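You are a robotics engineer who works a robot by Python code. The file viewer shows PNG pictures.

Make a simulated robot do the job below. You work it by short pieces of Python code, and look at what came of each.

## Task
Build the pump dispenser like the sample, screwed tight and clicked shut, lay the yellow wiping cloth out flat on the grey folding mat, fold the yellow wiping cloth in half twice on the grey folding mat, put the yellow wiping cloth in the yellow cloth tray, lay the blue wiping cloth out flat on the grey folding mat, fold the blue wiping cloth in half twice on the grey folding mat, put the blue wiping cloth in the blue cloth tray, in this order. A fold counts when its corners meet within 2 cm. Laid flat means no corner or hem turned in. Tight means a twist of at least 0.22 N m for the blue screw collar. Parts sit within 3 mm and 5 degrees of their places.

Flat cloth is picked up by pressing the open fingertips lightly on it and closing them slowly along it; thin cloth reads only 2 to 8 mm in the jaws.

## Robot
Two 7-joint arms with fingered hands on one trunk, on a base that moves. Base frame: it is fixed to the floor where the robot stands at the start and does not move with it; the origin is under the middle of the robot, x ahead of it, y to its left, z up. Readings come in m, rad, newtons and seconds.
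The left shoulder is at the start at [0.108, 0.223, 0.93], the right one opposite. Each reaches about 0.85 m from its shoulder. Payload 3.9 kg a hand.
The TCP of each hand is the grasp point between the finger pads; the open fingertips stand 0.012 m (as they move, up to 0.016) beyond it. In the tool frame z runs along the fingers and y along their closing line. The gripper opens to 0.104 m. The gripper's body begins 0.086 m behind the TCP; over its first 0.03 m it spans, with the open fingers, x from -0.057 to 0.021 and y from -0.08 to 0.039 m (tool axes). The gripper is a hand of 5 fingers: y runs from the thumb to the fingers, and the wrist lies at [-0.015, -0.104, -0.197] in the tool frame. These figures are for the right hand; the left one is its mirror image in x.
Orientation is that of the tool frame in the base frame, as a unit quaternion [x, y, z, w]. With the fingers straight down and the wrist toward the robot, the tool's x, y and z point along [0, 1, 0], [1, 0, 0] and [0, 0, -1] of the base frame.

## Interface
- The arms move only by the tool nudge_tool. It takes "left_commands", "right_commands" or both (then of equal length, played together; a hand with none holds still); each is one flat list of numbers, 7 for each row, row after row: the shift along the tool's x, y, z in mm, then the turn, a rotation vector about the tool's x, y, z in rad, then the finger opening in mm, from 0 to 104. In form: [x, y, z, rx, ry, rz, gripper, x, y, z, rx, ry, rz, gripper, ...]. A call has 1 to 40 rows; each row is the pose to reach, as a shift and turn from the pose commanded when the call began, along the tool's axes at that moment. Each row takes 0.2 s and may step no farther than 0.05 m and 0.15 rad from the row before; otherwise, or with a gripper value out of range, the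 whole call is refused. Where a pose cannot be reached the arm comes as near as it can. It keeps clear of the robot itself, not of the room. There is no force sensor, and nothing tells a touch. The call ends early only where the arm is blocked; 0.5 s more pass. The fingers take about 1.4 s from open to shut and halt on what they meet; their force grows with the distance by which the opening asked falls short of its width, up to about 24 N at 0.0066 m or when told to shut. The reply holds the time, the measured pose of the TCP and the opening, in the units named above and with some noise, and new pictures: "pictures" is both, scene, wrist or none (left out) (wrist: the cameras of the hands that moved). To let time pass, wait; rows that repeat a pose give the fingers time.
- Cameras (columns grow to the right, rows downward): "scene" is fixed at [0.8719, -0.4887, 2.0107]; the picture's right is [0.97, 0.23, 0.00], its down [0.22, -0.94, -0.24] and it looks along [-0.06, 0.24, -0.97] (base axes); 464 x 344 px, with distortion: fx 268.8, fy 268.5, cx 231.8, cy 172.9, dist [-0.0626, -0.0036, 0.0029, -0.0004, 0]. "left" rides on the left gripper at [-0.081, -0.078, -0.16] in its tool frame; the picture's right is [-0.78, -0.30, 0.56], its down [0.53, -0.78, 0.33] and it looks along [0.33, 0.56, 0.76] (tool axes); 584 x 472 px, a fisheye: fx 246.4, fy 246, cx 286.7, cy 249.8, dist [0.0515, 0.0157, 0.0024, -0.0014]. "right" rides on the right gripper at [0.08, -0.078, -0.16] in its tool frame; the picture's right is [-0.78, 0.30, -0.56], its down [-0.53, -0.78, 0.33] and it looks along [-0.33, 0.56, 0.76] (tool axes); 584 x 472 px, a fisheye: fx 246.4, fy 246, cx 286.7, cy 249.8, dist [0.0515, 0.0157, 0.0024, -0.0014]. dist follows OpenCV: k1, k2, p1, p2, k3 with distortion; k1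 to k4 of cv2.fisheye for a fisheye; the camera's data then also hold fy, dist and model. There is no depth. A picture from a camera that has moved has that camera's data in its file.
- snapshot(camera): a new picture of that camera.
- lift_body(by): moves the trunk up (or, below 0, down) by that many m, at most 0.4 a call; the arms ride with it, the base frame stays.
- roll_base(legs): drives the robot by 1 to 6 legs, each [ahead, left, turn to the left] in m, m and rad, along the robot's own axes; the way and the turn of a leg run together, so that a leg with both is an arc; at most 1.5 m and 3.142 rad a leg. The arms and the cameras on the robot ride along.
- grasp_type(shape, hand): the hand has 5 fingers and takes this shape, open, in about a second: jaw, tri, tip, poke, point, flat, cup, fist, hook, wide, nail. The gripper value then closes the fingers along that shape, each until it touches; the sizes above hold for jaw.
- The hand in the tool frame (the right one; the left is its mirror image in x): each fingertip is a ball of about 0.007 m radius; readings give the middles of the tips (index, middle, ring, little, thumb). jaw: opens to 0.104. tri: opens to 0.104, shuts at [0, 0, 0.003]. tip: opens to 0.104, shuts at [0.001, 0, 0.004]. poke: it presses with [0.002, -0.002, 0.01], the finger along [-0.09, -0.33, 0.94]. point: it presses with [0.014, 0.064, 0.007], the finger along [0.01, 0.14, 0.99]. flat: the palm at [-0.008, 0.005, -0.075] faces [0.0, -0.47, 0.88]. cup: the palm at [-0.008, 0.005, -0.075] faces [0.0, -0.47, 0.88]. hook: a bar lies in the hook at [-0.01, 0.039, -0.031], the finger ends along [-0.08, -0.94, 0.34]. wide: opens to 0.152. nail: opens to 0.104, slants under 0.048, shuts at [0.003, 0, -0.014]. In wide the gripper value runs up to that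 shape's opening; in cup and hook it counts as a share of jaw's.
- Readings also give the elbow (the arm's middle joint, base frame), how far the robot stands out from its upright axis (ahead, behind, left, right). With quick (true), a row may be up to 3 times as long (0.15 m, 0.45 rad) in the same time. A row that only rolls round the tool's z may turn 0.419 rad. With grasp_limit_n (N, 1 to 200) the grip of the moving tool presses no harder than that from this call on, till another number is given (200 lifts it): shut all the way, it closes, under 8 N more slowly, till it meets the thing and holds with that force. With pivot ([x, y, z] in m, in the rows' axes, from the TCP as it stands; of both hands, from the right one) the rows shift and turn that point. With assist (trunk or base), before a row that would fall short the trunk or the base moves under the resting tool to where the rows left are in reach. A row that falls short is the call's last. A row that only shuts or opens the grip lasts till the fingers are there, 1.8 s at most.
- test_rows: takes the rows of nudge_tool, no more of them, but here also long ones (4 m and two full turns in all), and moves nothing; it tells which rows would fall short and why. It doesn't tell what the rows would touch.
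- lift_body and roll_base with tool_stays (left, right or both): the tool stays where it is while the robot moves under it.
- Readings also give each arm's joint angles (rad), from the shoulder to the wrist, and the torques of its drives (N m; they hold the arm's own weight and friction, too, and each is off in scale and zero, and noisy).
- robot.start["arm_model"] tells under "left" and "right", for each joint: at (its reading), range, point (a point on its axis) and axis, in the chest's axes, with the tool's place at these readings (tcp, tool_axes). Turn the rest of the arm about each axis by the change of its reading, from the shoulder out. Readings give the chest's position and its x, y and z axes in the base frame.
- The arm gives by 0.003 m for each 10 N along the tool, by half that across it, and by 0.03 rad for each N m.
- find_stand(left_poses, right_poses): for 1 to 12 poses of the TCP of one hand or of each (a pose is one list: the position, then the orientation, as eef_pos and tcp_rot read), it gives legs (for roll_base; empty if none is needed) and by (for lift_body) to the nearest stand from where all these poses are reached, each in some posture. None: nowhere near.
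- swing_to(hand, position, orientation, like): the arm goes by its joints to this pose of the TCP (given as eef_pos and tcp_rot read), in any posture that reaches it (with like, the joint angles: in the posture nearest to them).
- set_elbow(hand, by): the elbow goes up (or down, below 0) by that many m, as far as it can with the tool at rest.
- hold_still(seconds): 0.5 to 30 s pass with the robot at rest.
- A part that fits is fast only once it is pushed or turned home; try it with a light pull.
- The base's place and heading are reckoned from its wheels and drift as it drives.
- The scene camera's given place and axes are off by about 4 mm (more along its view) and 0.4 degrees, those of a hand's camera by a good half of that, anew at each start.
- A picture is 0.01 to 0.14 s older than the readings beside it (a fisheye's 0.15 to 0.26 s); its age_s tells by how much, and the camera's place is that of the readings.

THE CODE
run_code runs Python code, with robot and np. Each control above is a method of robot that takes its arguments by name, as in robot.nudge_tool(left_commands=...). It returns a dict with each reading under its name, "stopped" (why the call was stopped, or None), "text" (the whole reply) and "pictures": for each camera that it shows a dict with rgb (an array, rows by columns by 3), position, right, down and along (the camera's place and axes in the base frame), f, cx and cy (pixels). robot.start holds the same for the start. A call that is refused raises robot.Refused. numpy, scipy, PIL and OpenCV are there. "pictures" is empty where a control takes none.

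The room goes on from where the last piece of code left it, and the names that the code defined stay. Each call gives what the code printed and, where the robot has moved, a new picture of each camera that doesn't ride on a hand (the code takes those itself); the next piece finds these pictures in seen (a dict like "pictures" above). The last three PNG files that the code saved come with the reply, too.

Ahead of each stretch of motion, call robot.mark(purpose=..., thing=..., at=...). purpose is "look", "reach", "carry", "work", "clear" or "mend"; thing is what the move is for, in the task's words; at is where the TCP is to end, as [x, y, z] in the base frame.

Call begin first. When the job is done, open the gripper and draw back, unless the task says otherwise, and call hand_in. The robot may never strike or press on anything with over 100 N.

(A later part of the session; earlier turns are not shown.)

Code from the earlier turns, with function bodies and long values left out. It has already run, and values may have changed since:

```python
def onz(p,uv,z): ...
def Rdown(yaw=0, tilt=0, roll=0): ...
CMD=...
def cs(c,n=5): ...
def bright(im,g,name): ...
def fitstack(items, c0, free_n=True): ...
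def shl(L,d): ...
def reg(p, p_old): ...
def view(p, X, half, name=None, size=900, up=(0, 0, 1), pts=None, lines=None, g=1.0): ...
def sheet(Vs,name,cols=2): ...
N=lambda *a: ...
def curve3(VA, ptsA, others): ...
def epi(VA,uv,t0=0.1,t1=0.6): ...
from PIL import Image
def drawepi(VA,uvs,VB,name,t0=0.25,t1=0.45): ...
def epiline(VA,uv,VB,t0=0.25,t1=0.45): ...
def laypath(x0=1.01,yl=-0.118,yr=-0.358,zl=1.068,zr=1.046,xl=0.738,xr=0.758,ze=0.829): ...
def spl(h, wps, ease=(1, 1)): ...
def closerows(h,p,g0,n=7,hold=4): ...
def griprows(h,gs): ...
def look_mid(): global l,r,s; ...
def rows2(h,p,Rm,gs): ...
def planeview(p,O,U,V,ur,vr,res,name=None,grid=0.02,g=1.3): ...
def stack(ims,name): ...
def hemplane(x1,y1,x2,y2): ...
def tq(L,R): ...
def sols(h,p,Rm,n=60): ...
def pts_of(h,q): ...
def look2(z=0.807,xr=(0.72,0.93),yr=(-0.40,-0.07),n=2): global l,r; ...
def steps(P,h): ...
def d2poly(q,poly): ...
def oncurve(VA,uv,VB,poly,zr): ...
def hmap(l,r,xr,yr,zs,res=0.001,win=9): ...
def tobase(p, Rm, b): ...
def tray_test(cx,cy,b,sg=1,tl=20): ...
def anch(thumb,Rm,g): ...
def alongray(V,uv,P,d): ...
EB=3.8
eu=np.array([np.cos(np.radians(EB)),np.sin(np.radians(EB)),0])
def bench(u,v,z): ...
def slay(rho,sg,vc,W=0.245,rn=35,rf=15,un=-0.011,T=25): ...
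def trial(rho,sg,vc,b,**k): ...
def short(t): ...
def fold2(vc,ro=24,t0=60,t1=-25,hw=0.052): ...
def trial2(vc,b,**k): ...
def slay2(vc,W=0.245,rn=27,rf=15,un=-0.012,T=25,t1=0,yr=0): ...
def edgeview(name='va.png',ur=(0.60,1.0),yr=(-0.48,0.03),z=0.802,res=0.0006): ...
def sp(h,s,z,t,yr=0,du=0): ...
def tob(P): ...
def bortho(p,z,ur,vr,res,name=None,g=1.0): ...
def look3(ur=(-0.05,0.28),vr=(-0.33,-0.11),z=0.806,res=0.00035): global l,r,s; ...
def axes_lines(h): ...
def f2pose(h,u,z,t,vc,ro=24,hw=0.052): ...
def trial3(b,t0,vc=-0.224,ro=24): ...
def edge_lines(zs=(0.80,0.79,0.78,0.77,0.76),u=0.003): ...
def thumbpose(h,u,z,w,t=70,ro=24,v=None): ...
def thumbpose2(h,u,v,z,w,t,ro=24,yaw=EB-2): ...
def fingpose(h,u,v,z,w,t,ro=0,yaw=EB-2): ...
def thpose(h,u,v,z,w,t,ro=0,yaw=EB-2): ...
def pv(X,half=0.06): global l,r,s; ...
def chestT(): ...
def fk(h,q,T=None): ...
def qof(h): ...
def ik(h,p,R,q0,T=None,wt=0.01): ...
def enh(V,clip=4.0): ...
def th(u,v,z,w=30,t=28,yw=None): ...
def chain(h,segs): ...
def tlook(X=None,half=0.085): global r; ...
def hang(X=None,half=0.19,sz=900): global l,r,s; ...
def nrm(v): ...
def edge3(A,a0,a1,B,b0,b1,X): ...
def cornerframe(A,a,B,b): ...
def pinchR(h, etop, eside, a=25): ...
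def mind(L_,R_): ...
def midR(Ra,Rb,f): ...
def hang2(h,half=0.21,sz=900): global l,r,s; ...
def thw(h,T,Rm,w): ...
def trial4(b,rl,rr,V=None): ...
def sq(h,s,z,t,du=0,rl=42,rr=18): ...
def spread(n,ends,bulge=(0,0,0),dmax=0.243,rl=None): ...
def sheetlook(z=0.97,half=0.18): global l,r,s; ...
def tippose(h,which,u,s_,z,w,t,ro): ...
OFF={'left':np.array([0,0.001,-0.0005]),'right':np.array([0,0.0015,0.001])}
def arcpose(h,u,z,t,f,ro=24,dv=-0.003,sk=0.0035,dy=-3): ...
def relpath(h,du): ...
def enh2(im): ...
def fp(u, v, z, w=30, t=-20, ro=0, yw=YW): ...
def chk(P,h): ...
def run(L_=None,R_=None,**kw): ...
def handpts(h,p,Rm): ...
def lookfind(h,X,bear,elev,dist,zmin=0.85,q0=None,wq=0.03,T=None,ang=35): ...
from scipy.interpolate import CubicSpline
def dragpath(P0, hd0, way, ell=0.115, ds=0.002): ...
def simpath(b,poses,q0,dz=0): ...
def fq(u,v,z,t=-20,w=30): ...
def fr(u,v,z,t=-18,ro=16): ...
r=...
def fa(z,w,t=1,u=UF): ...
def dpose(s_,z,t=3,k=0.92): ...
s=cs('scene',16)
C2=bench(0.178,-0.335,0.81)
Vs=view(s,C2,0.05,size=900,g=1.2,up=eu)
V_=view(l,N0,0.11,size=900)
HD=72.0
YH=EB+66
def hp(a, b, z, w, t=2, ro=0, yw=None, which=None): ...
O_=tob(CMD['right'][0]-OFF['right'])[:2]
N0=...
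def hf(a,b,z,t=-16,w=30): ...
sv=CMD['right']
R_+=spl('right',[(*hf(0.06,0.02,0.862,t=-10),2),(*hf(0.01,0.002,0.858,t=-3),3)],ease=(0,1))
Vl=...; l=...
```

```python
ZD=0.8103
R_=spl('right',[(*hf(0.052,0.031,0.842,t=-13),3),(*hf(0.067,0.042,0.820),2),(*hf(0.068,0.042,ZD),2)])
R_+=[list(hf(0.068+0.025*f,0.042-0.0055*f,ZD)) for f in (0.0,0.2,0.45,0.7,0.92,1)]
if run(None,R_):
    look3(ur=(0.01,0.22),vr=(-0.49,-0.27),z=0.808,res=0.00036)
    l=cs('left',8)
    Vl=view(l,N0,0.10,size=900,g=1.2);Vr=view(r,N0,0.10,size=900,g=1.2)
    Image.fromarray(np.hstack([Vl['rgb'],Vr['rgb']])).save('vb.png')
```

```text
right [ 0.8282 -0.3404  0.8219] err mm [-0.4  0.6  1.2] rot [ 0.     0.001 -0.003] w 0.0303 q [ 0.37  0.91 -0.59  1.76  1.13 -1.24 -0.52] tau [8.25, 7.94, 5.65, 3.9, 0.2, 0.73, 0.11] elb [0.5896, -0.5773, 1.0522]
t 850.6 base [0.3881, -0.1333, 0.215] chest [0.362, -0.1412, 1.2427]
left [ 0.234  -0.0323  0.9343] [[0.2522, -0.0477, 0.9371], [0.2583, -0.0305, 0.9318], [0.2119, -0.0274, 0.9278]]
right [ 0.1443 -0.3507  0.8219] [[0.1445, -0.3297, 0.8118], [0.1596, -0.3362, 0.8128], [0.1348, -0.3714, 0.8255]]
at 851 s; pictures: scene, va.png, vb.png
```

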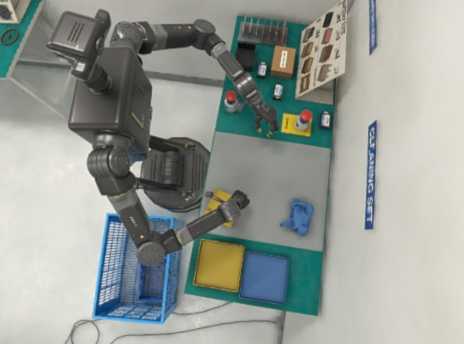

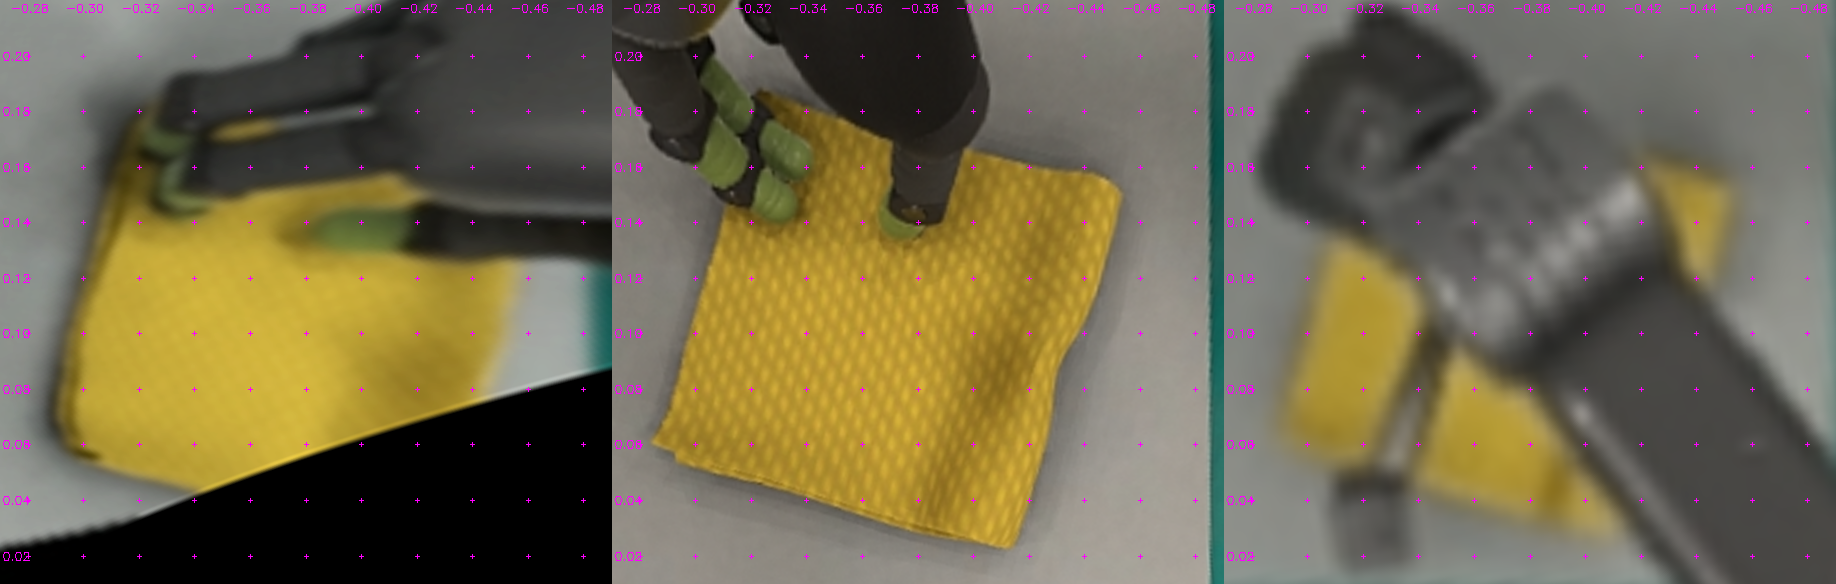

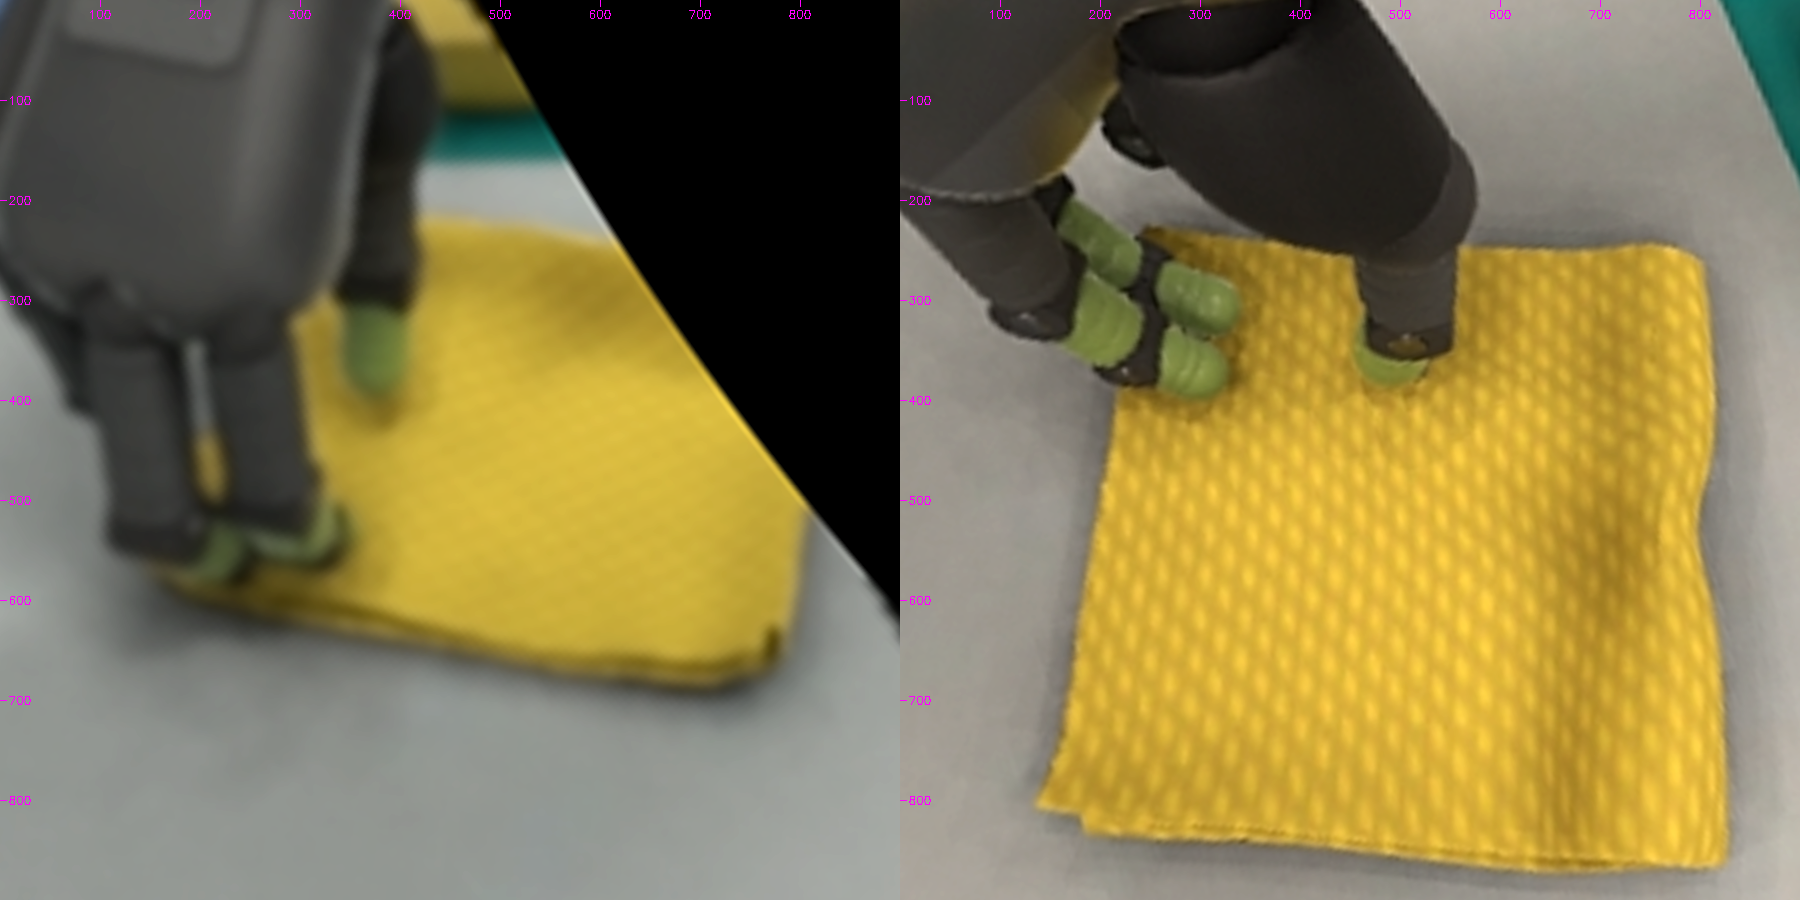

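```python
R_=[list(hf(0.093,0.0365,0.8165)),list(hf(0.099,0.042,0.8185)),list(hf(0.106,0.047,0.817)),list(hf(0.108,0.0485,0.812)),list(hf(0.108,0.0485,0.8095))]
R_+=[R_[-1]]*3+[list(hf(0.108,0.0485,0.820)),list(hf(0.106,0.047,0.838))]
sv=CMD['right'];CMD['right']=R_[-1]
R_+=spl('right',[(*hf(0.065,0.025,0.862,t=-10),2),(*hf(0.01,0.002,0.858,t=-3),3)],ease=(0,1));CMD['right']=sv
if run(None,R_):
    look3(ur=(0.01,0.22),vr=(-0.49,-0.27),z=0.808,res=0.00036)
    l=cs('left',10)
    C2=bench(0.178,-0.325,0.81)
    Vl=view(l,C2,0.045,size=900,g=1.2);Vr=view(r,bench(0.09,-0.42,0.81),0.08,size=900,g=1.2)
    Image.fromarray(np.hstack([Vl['rgb'],Vr['rgb']])).save('vb.png')
```

```text
right [ 0.7734 -0.4147  0.8636] err mm [-0.8 -0.1 -0. ] rot [ 0.004  0.    -0.001] w 0.0314 q [-0.24  1.4  -0.22  1.95  1.68 -0.74 -0.83] tau [5.88, 12.7, 7.11, 2.0, 0.46, 0.53, 0.04] elb [0.5199, -0.6625, 1.1805]
t 854.1 base [0.3881, -0.1332, 0.215] chest [0.3605, -0.141, 1.2432]
left [ 0.2338 -0.0325  0.9344] [[0.252, -0.0478, 0.9372], [0.2581, -0.0307, 0.9319], [0.2116, -0.0276, 0.9279]]
right [ 0.0847 -0.4212  0.8636] [[0.086, -0.3982, 0.8582], [0.1006, -0.4052, 0.8591], [0.0751, -0.4421, 0.8619]]
at 854 s; pictures: scene, va.png, vb.png
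```

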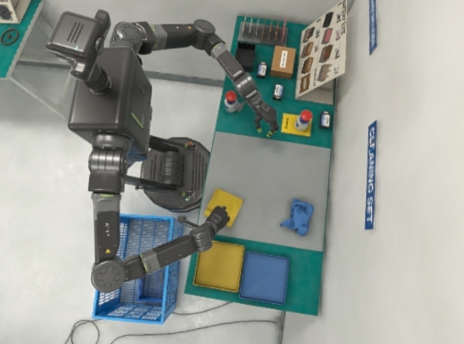

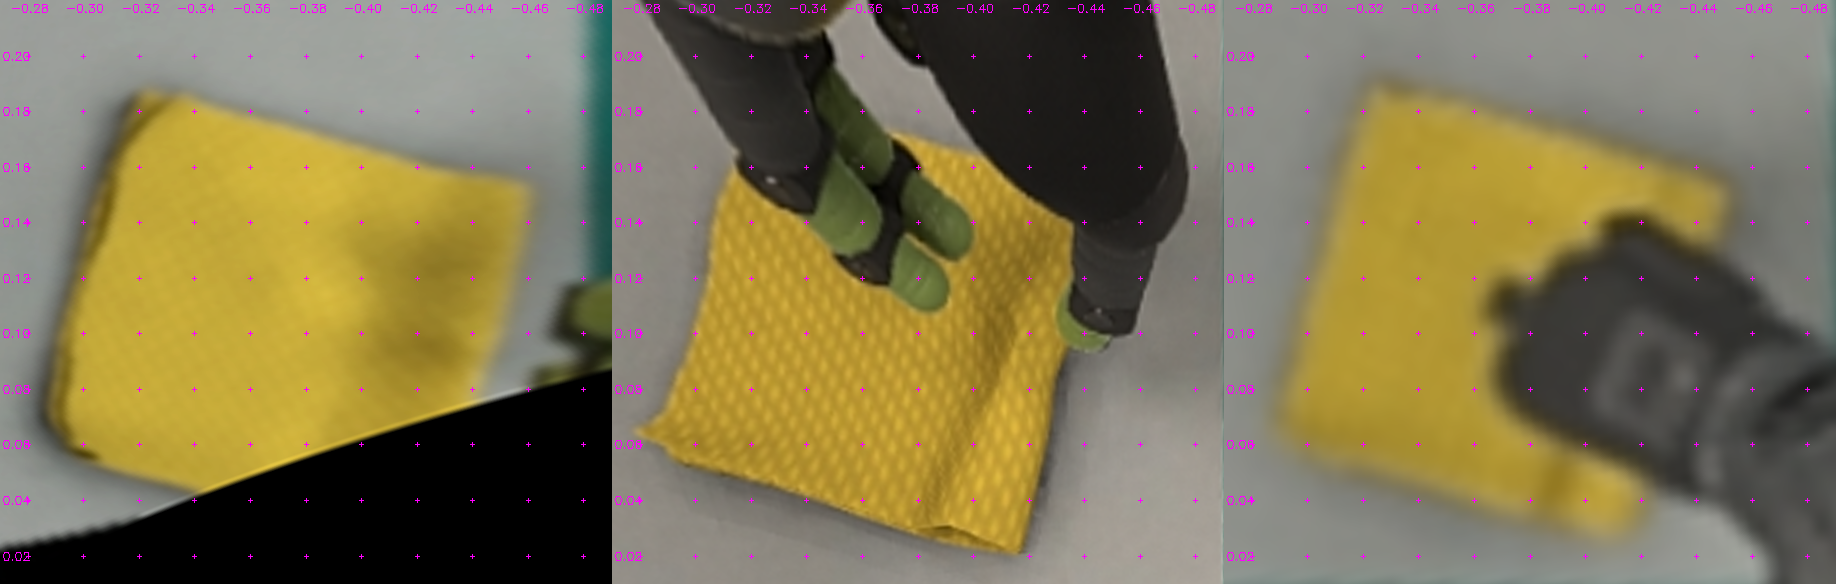

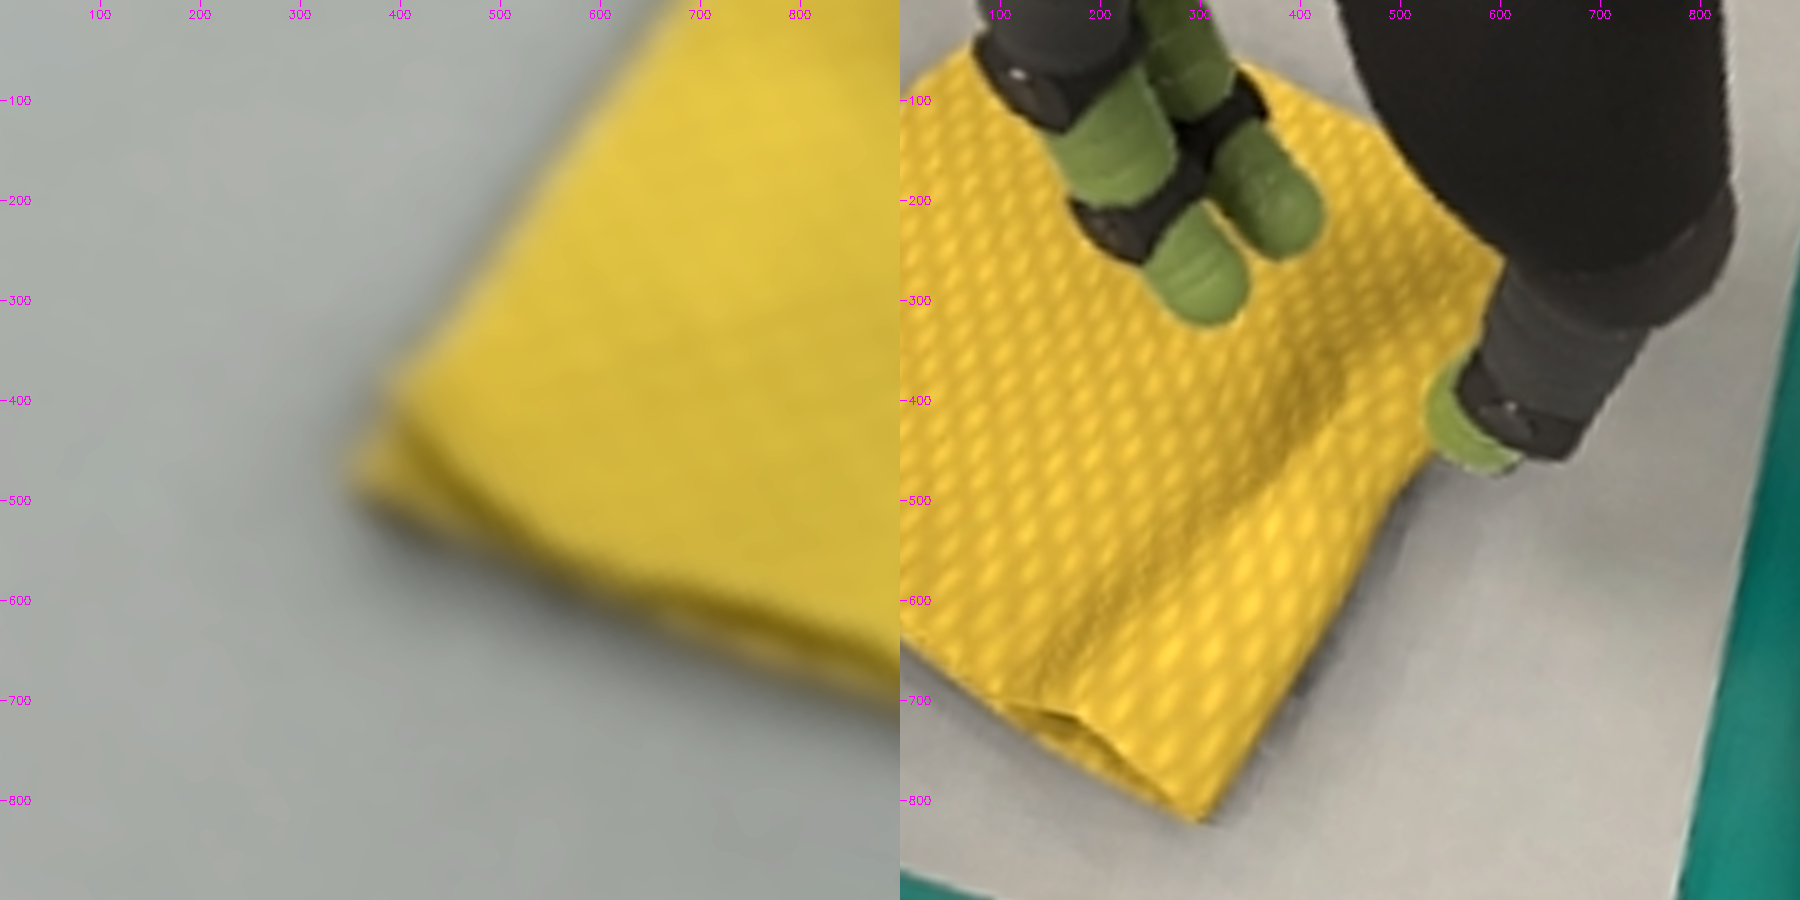

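```python
robot.mark(purpose='reach',thing='yellow wiping cloth',at=bench(0.092,-0.415,0.815).tolist())
O_=np.array([0.088,-0.431]);HD=74.7;YH=EB+71
def hg(z,w,a=0.024): return hp(a,0.0,z,w,t=1,which='f')
R_=spl('right',[(*hg(0.832,30,a=0.025),2),(*hg(0.8115,30),3)])
R_+=[list(hg(0.8115,w)) for w in (30,26,21,16,11,7)]
pS=hg(0.8118,4);R_+=[[pS[0],pS[1],0]]*4
if run(None,R_,grasp_limit_n=10):
    print(tob(pS[0]))
    look3(ur=(0.01,0.22),vr=(-0.49,-0.27),z=0.808,res=0.00036)
    l=cs('left',6)
    Vl=view(l,C2,0.045,size=900,g=1.2);Vr=view(r,bench(0.09,-0.42,0.81),0.07,size=900,g=1.2)
    Image.fromarray(np.hstack([Vl['rgb'],Vr['rgb']])).save('vb.png')
```

```text
right [ 0.7779 -0.4086  0.8161] err mm [ 0.5 -0.3 -0. ] rot [-0.002 -0.001 -0.006] w 0.0 q [-0.16  1.21 -0.29  1.8   1.7  -0.82 -1.08] tau [4.72, 12.23, 6.2, 2.64, 0.18, 0.24, 0.08] elb [0.5102, -0.6465, 1.1207]
t 857.5 base [0.3881, -0.1332, 0.215] chest [0.3605, -0.1405, 1.2432]
[ 0.089  -0.4151  0.8161]
left [ 0.2339 -0.0325  0.9343] [[0.2521, -0.0479, 0.9371], [0.2582, -0.0307, 0.9318], [0.2117, -0.0276, 0.9278]]
right [ 0.0896 -0.4154  0.8161] [[0.0828, -0.4122, 0.8125], [0.0989, -0.4148, 0.811], [0.087, -0.4274, 0.8126]]
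at 858 s; pictures: scene, va.png, vb.png
```

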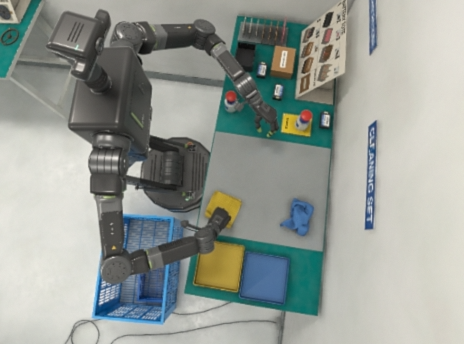

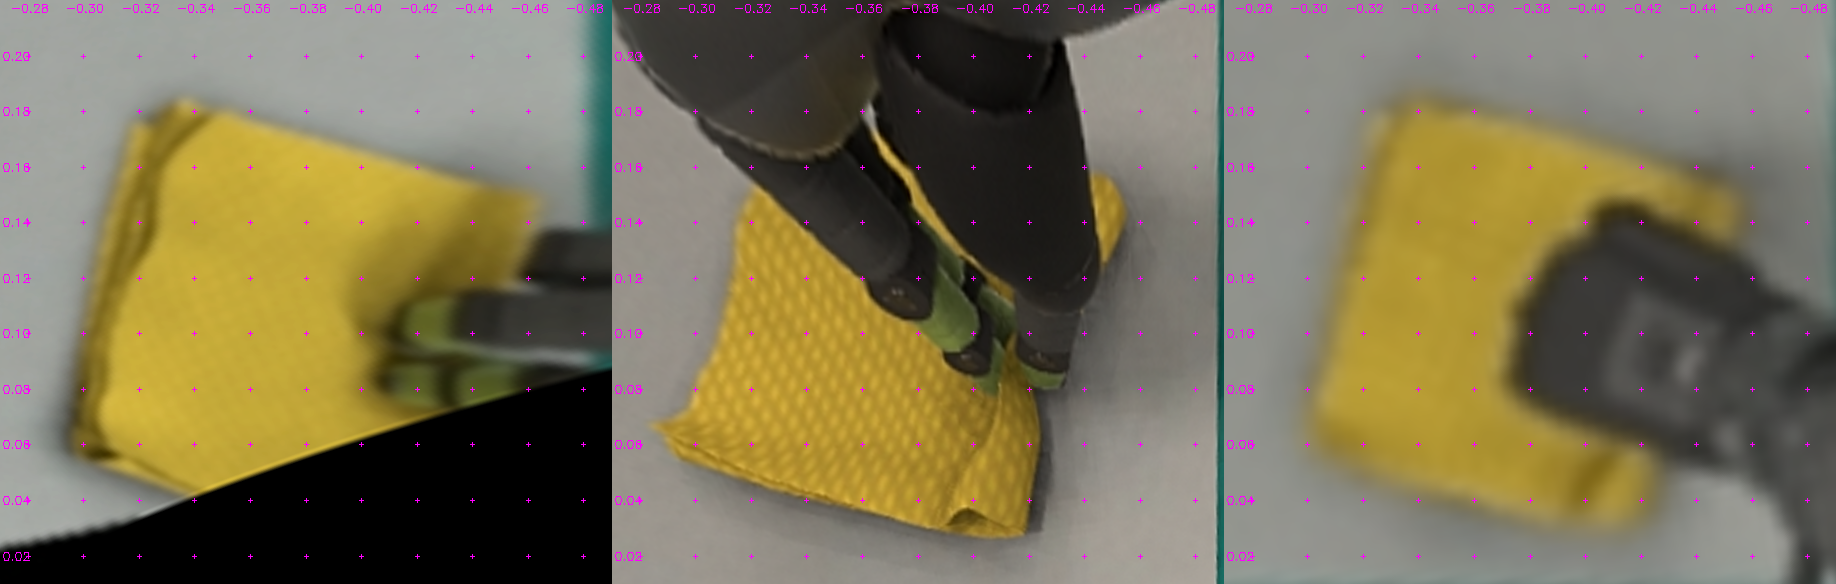

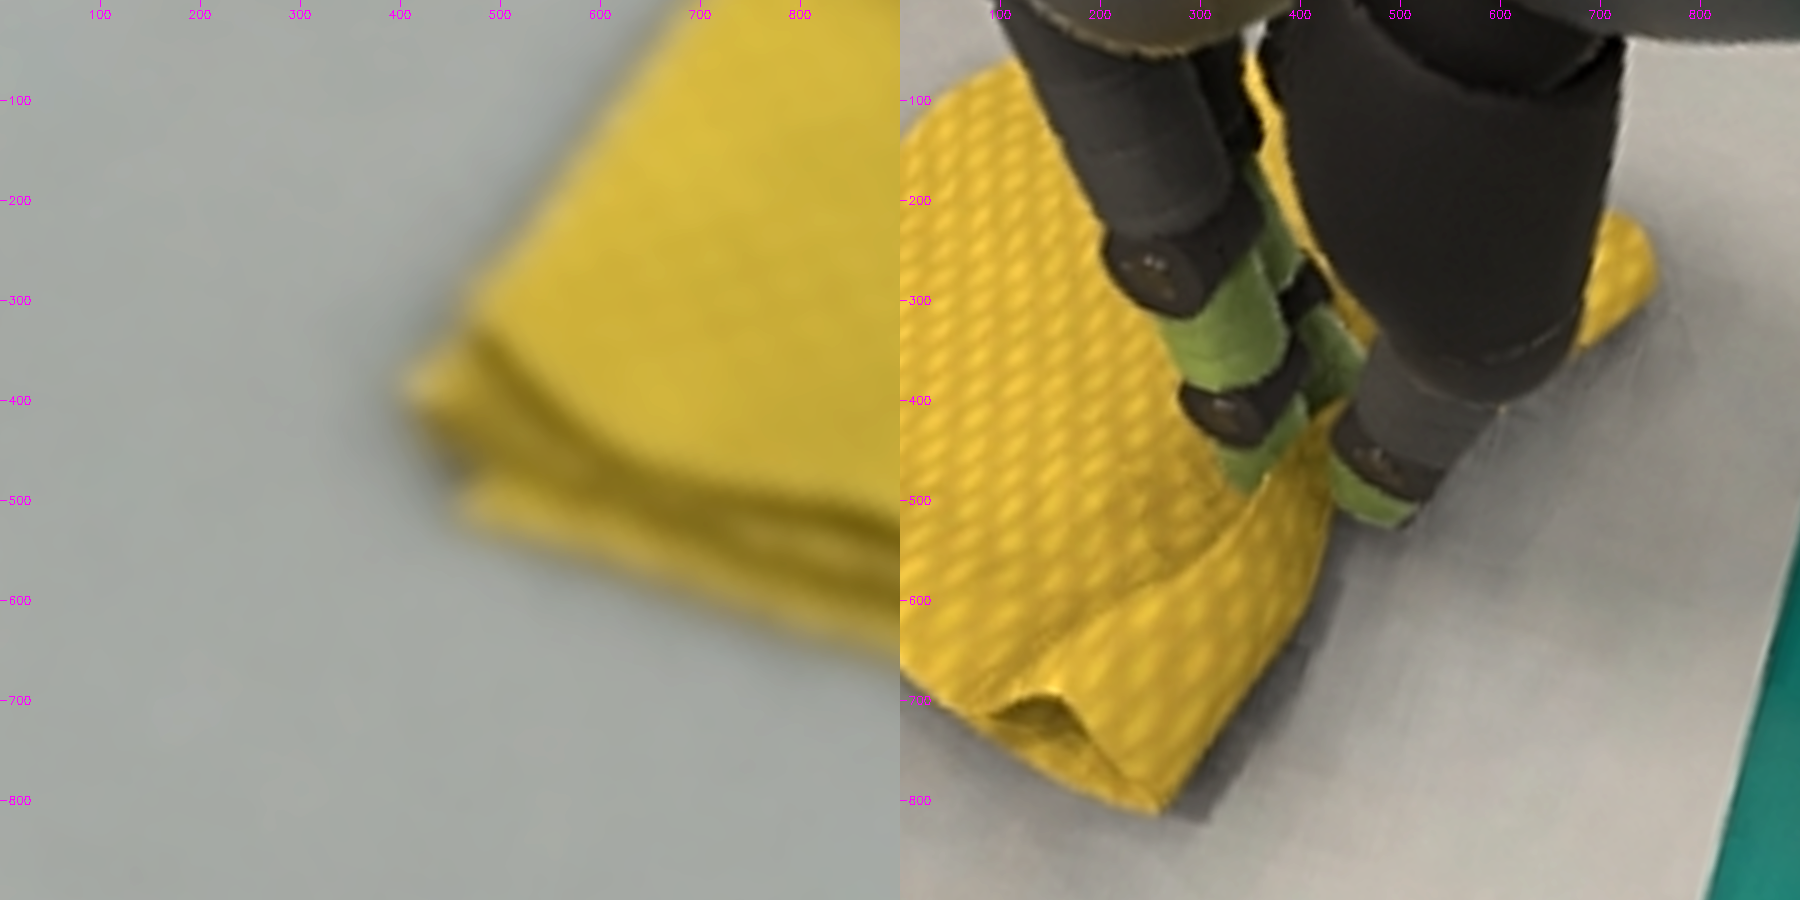

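```python
robot.mark(purpose='carry',thing='yellow wiping cloth',at=bench(0.125,-0.672,0.825).tolist())
def dragpath(P0,hd0,way,ell=0.115,ds=0.002,lead=20):
    W=np.array([P0]+way,float);T=np.r_[0,np.cumsum(np.linalg.norm(np.diff(W,axis=0),axis=1))]
    d0=np.array([-np.cos(np.radians(hd0+lead)),-np.sin(np.radians(hd0+lead))]);f=CubicSpline(T,W,bc_type=((1,d0),(1,np.array([0,-1.]))))
    ts=np.arange(0,T[-1]+1e-9,ds);P=f(ts);hd=[np.radians(hd0)]
    for a,b in zip(P,P[1:]):
        n=np.array([np.sin(hd[-1]),-np.cos(hd[-1])]);hd.append(hd[-1]+((b-a)@n)/ell)
    return ts,P,np.degrees(hd)
ts,P,hd=dragpath((0.089,-0.415),74.7,[(0.104,-0.48),(0.119,-0.55),(0.1255,-0.676)],lead=25)
S=np.r_[0,np.cumsum(np.linalg.norm(np.diff(P,axis=0),axis=1))]
def dpose(s_,z,t=3):
    u,v,h_=[np.interp(s_,S,a) for a in (P[:,0],P[:,1],hd)];return [bench(u,v,z)+OFF['right'],Rdown(EB+h_-3.7-3*s_/S[-1],t),0]
print([(round(s_,2),np.round(tob(dpose(s_,0)[0])[:2],3).tolist(),round(float(np.interp(s_,S,hd)))) for s_ in np.r_[np.arange(0,S[-1],0.04),S[-1]]])
D1=[dpose(a,b,t=c) for a,b,c in [(0,0.821,1),(0.001,0.829,2),(0.004,0.838,3),(0.012,0.846,3),(0.025,0.852,3),(0.039,0.856,3),(0.048,0.858,3)]]
if run(None,D1):
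    look3(ur=(0.01,0.22),vr=(-0.54,-0.32),z=0.808,res=0.00036)
    l=cs('left',10)
    C2=bench(0.178,-0.38,0.81)
    Vl=view(l,C2,0.045,size=900,g=1.2);Vr=view(r,bench(0.10,-0.44,0.82),0.09,size=900,g=1.2)
    Image.fromarray(np.hstack([Vl['rgb'],Vr['rgb']])).save('vb.png')
```

```text
[(np.float64(0.0), [0.089, -0.415], 75), (np.float64(0.04), [0.097, -0.454], 83), (np.float64(0.08), [0.107, -0.492], 89), (np.float64(0.12), [0.116, -0.531], 93), (np.float64(0.16), [0.122, -0.571], 94), (np.float64(0.2), [0.125, -0.611], 94), (np.float64(0.24), [0.125, -0.651], 93), (np.float64(0.26), [0.126, -0.675], 93)]
right [ 0.7908 -0.4521  0.8602] err mm [0.  1.7 1.7] rot [-0.003 -0.005  0.003] w 0.0 q [-0.18  1.28 -0.15  1.69  1.95 -1.04 -1.38] tau [6.24, 13.29, 6.8, 2.05, 0.62, 0.09, 0.12] elb [0.5167, -0.6587, 1.1459]
t 859.8 base [0.3881, -0.1332, 0.215] chest [0.3607, -0.1409, 1.2432]
left [ 0.2339 -0.0323  0.9343] [[0.2521, -0.0477, 0.9371], [0.2582, -0.0305, 0.9318], [0.2118, -0.0274, 0.9278]]
right [ 0.0996 -0.4597  0.8602] [[0.0908, -0.4572, 0.8566], [0.1079, -0.4576, 0.8545], [0.0992, -0.4706, 0.8552]]
at 860 s; pictures: scene, va.png, vb.png
```

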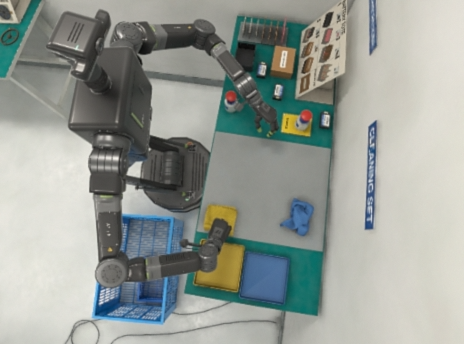

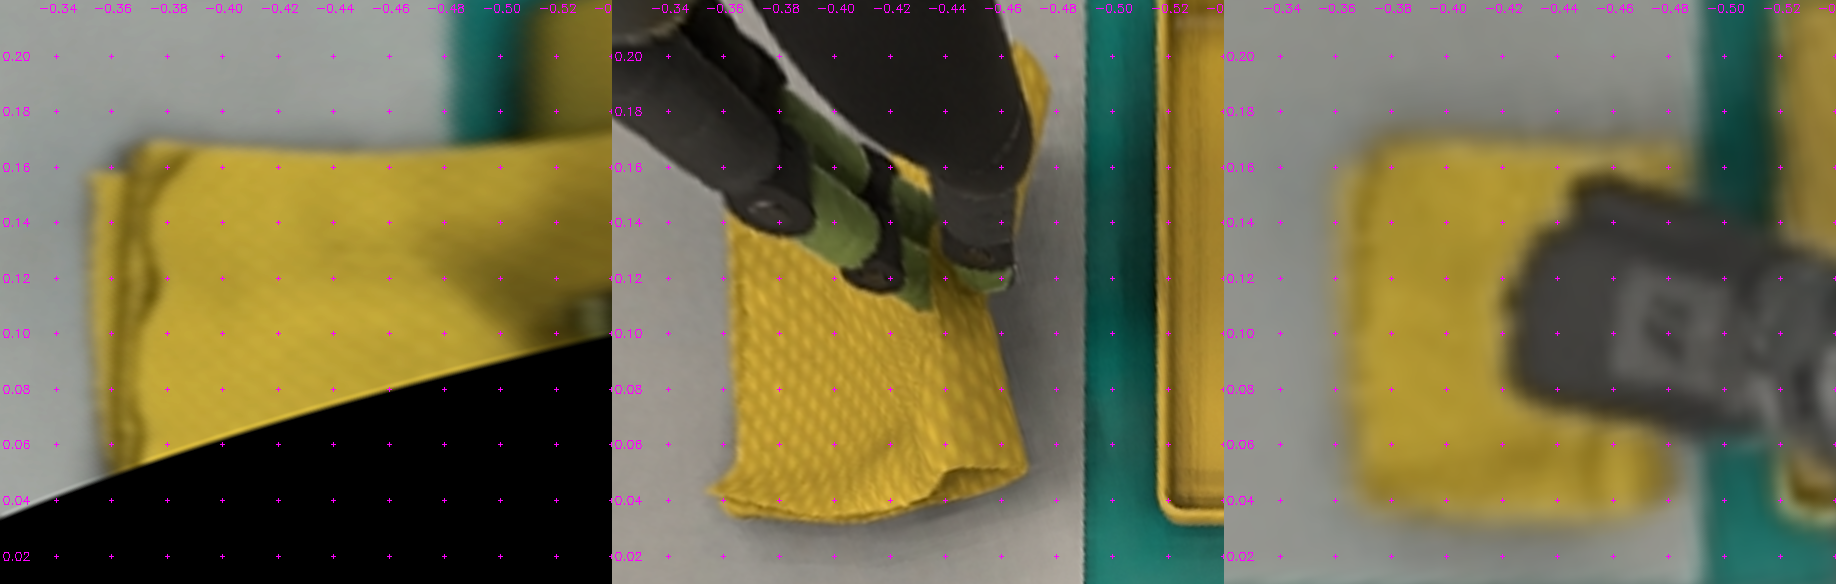

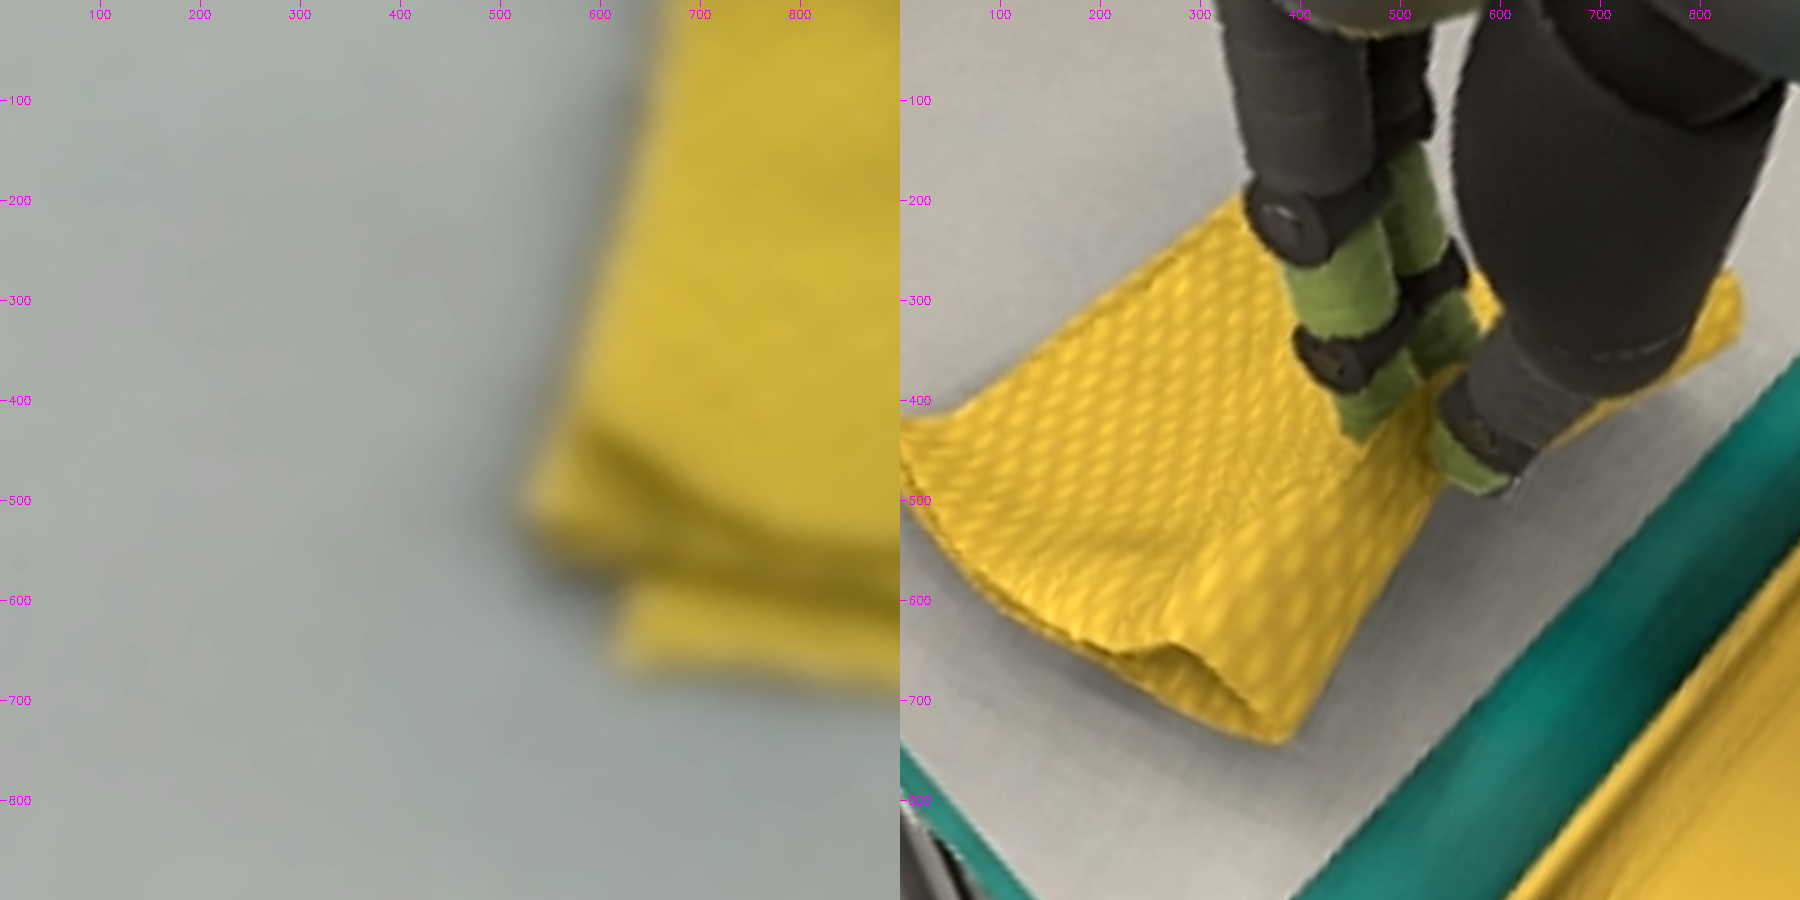

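```python
robot.mark(purpose='mend',thing='yellow wiping cloth',at=bench(0.14,-0.39,0.825).tolist())
O_=tob(CMD['right'][0]-OFF['right'])[:2];HD=88.0;YH=np.degrees(np.arctan2(CMD['right'][1][1,1],CMD['right'][1][0,1]));print(O_,YH-EB)
R_=spl('right',[(*hp(-0.004,0,0.838,0),2),(*hp(-0.005,0,0.822,0),2)])
R_+=[list(hp(-0.005,0,0.822,w)) for w in (12,22,24)]
sv=CMD['right'];CMD['right']=R_[-1]
R_+=spl('right',[(*hp(-0.004,0.002,0.845,28),2),(*hf(0.040,0.028,0.846,t=-12),3)]);CMD['right']=sv
if run(None,R_):
    look3(ur=(0.01,0.22),vr=(-0.54,-0.32),z=0.808,res=0.00036)
    l=cs('left',6)
    Vl=view(l,C2,0.06,size=900,g=1.2);Vr=view(r,bench(0.10,-0.43,0.81),0.10,size=900,g=1.2)
    Image.fromarray(np.hstack([Vl['rgb'],Vr['rgb']])).save('vb.png')
```

```text
[ 0.0994 -0.4619] 79.84445919669746
right [ 0.8129 -0.4326  0.8554] err mm [0.2 0.6 0.4] rot [0.001 0.    0.   ] w 0.0295 q [ 0.2   1.17 -0.41  1.75  1.52 -1.2  -1.01] tau [7.76, 12.35, 7.09, 3.02, 0.4, 0.46, 0.14] elb [0.5541, -0.6333, 1.1144]
t 863.8 base [0.3881, -0.1332, 0.215] chest [0.3608, -0.1409, 1.2432]
left [ 0.234  -0.0329  0.9343] [[0.2522, -0.0483, 0.937], [0.2583, -0.0312, 0.9318], [0.2119, -0.028, 0.9278]]
right [ 0.1229 -0.4417  0.8554] [[0.1178, -0.4205, 0.8467], [0.1341, -0.4231, 0.8466], [0.1192, -0.4633, 0.8566]]
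at 864 s; pictures: scene, va.png, vb.png
```

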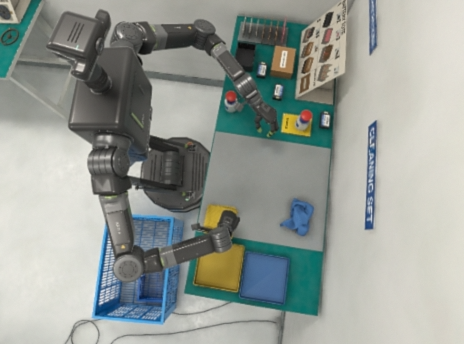

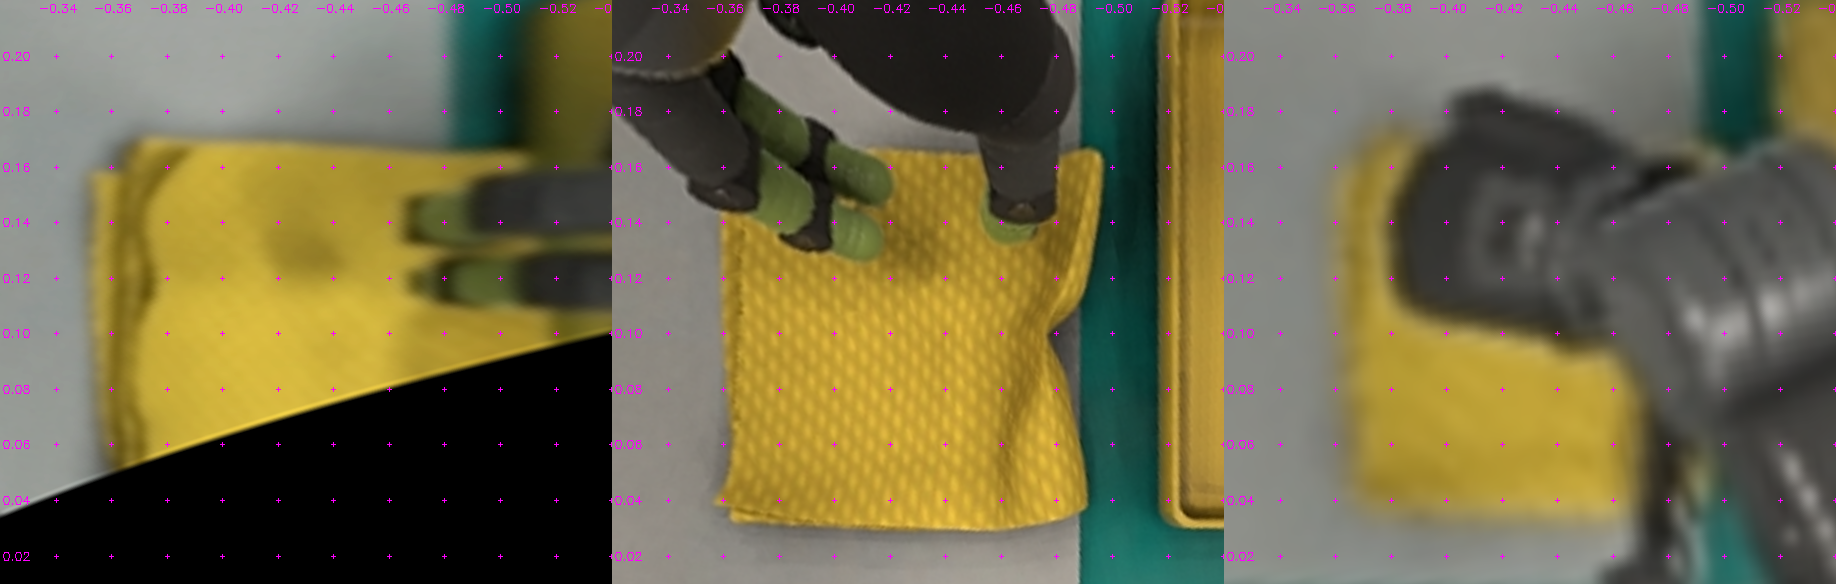

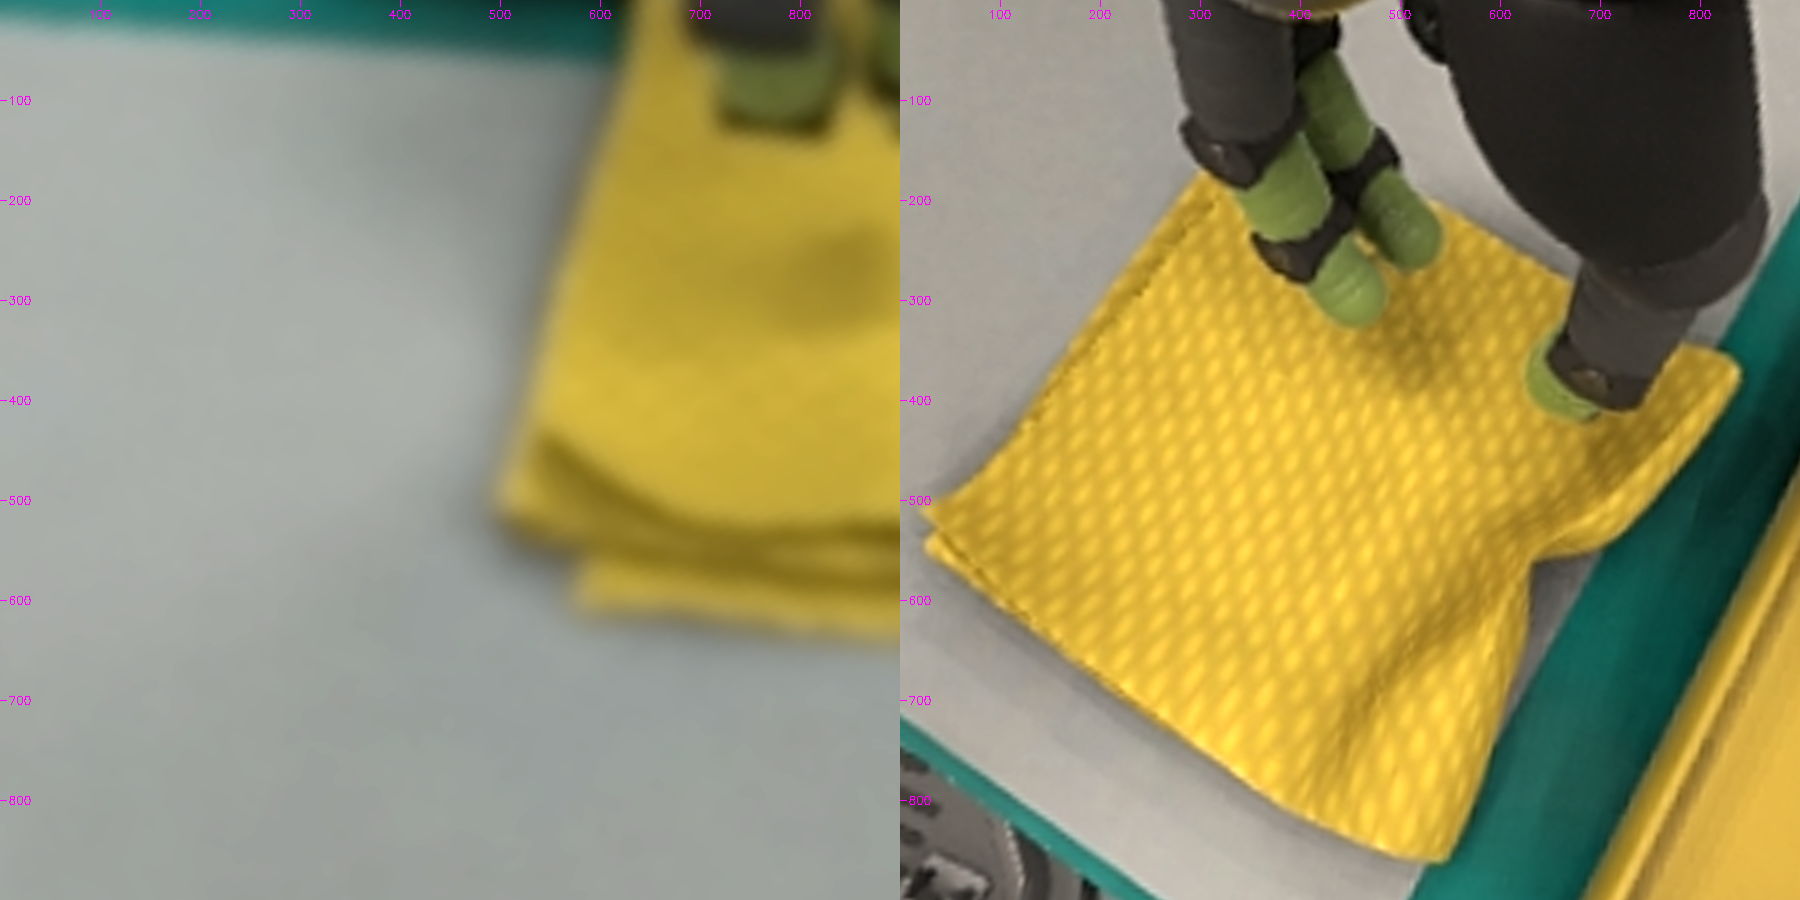

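```python
R_=spl('right',[(*hf(0.055,0.0385,0.821),3),(*hf(0.056,0.039,ZD),2)])
R_+=[list(hf(0.056+0.029*f,0.039-0.007*f,ZD)) for f in (0.0,0.16,0.37,0.58,0.79,0.95,1,1)]
R_+=[list(hf(0.085,0.032,0.820)),list(hf(0.083,0.031,0.836))]
sv=CMD['right'];CMD['right']=R_[-1]
R_+=spl('right',[(*hf(0.055,0.016,0.852,t=-10),2),(*hf(0.015,0.001,0.848,t=-3),3)],ease=(0,1));CMD['right']=sv
if run(None,R_):
    look3(ur=(0.01,0.22),vr=(-0.53,-0.31),z=0.808,res=0.00036)
    l=cs('left',8)
    C2=bench(0.16,-0.36,0.81)
    Vl=view(l,C2,0.045,size=900,g=1.2);Vr=view(r,bench(0.10,-0.43,0.81),0.10,size=900,g=1.2)
    Image.fromarray(np.hstack([Vl['rgb'],Vr['rgb']])).save('vb.png')
```

```text
right [ 0.7862 -0.4599  0.8541] err mm [-0.2  0.2  0.5] rot [-0.002 -0.007 -0.001] w 0.0299 q [-0.13  1.34 -0.25  1.74  1.86 -0.99 -1.29] tau [5.91, 13.79, 7.48, 2.18, 0.66, 0.35, 0.07] elb [0.5239, -0.6576, 1.1635]
t 868.9 base [0.3881, -0.1332, 0.215] chest [0.3608, -0.141, 1.2434]
left [ 0.234  -0.0324  0.9342] [[0.2522, -0.0478, 0.9369], [0.2583, -0.0307, 0.9317], [0.2119, -0.0275, 0.9277]]
right [ 0.0944 -0.4672  0.8541] [[0.091, -0.444, 0.8487], [0.106, -0.4475, 0.8486], [0.0908, -0.4887, 0.8519]]
at 869 s; pictures: scene, va.png, vb.png
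```

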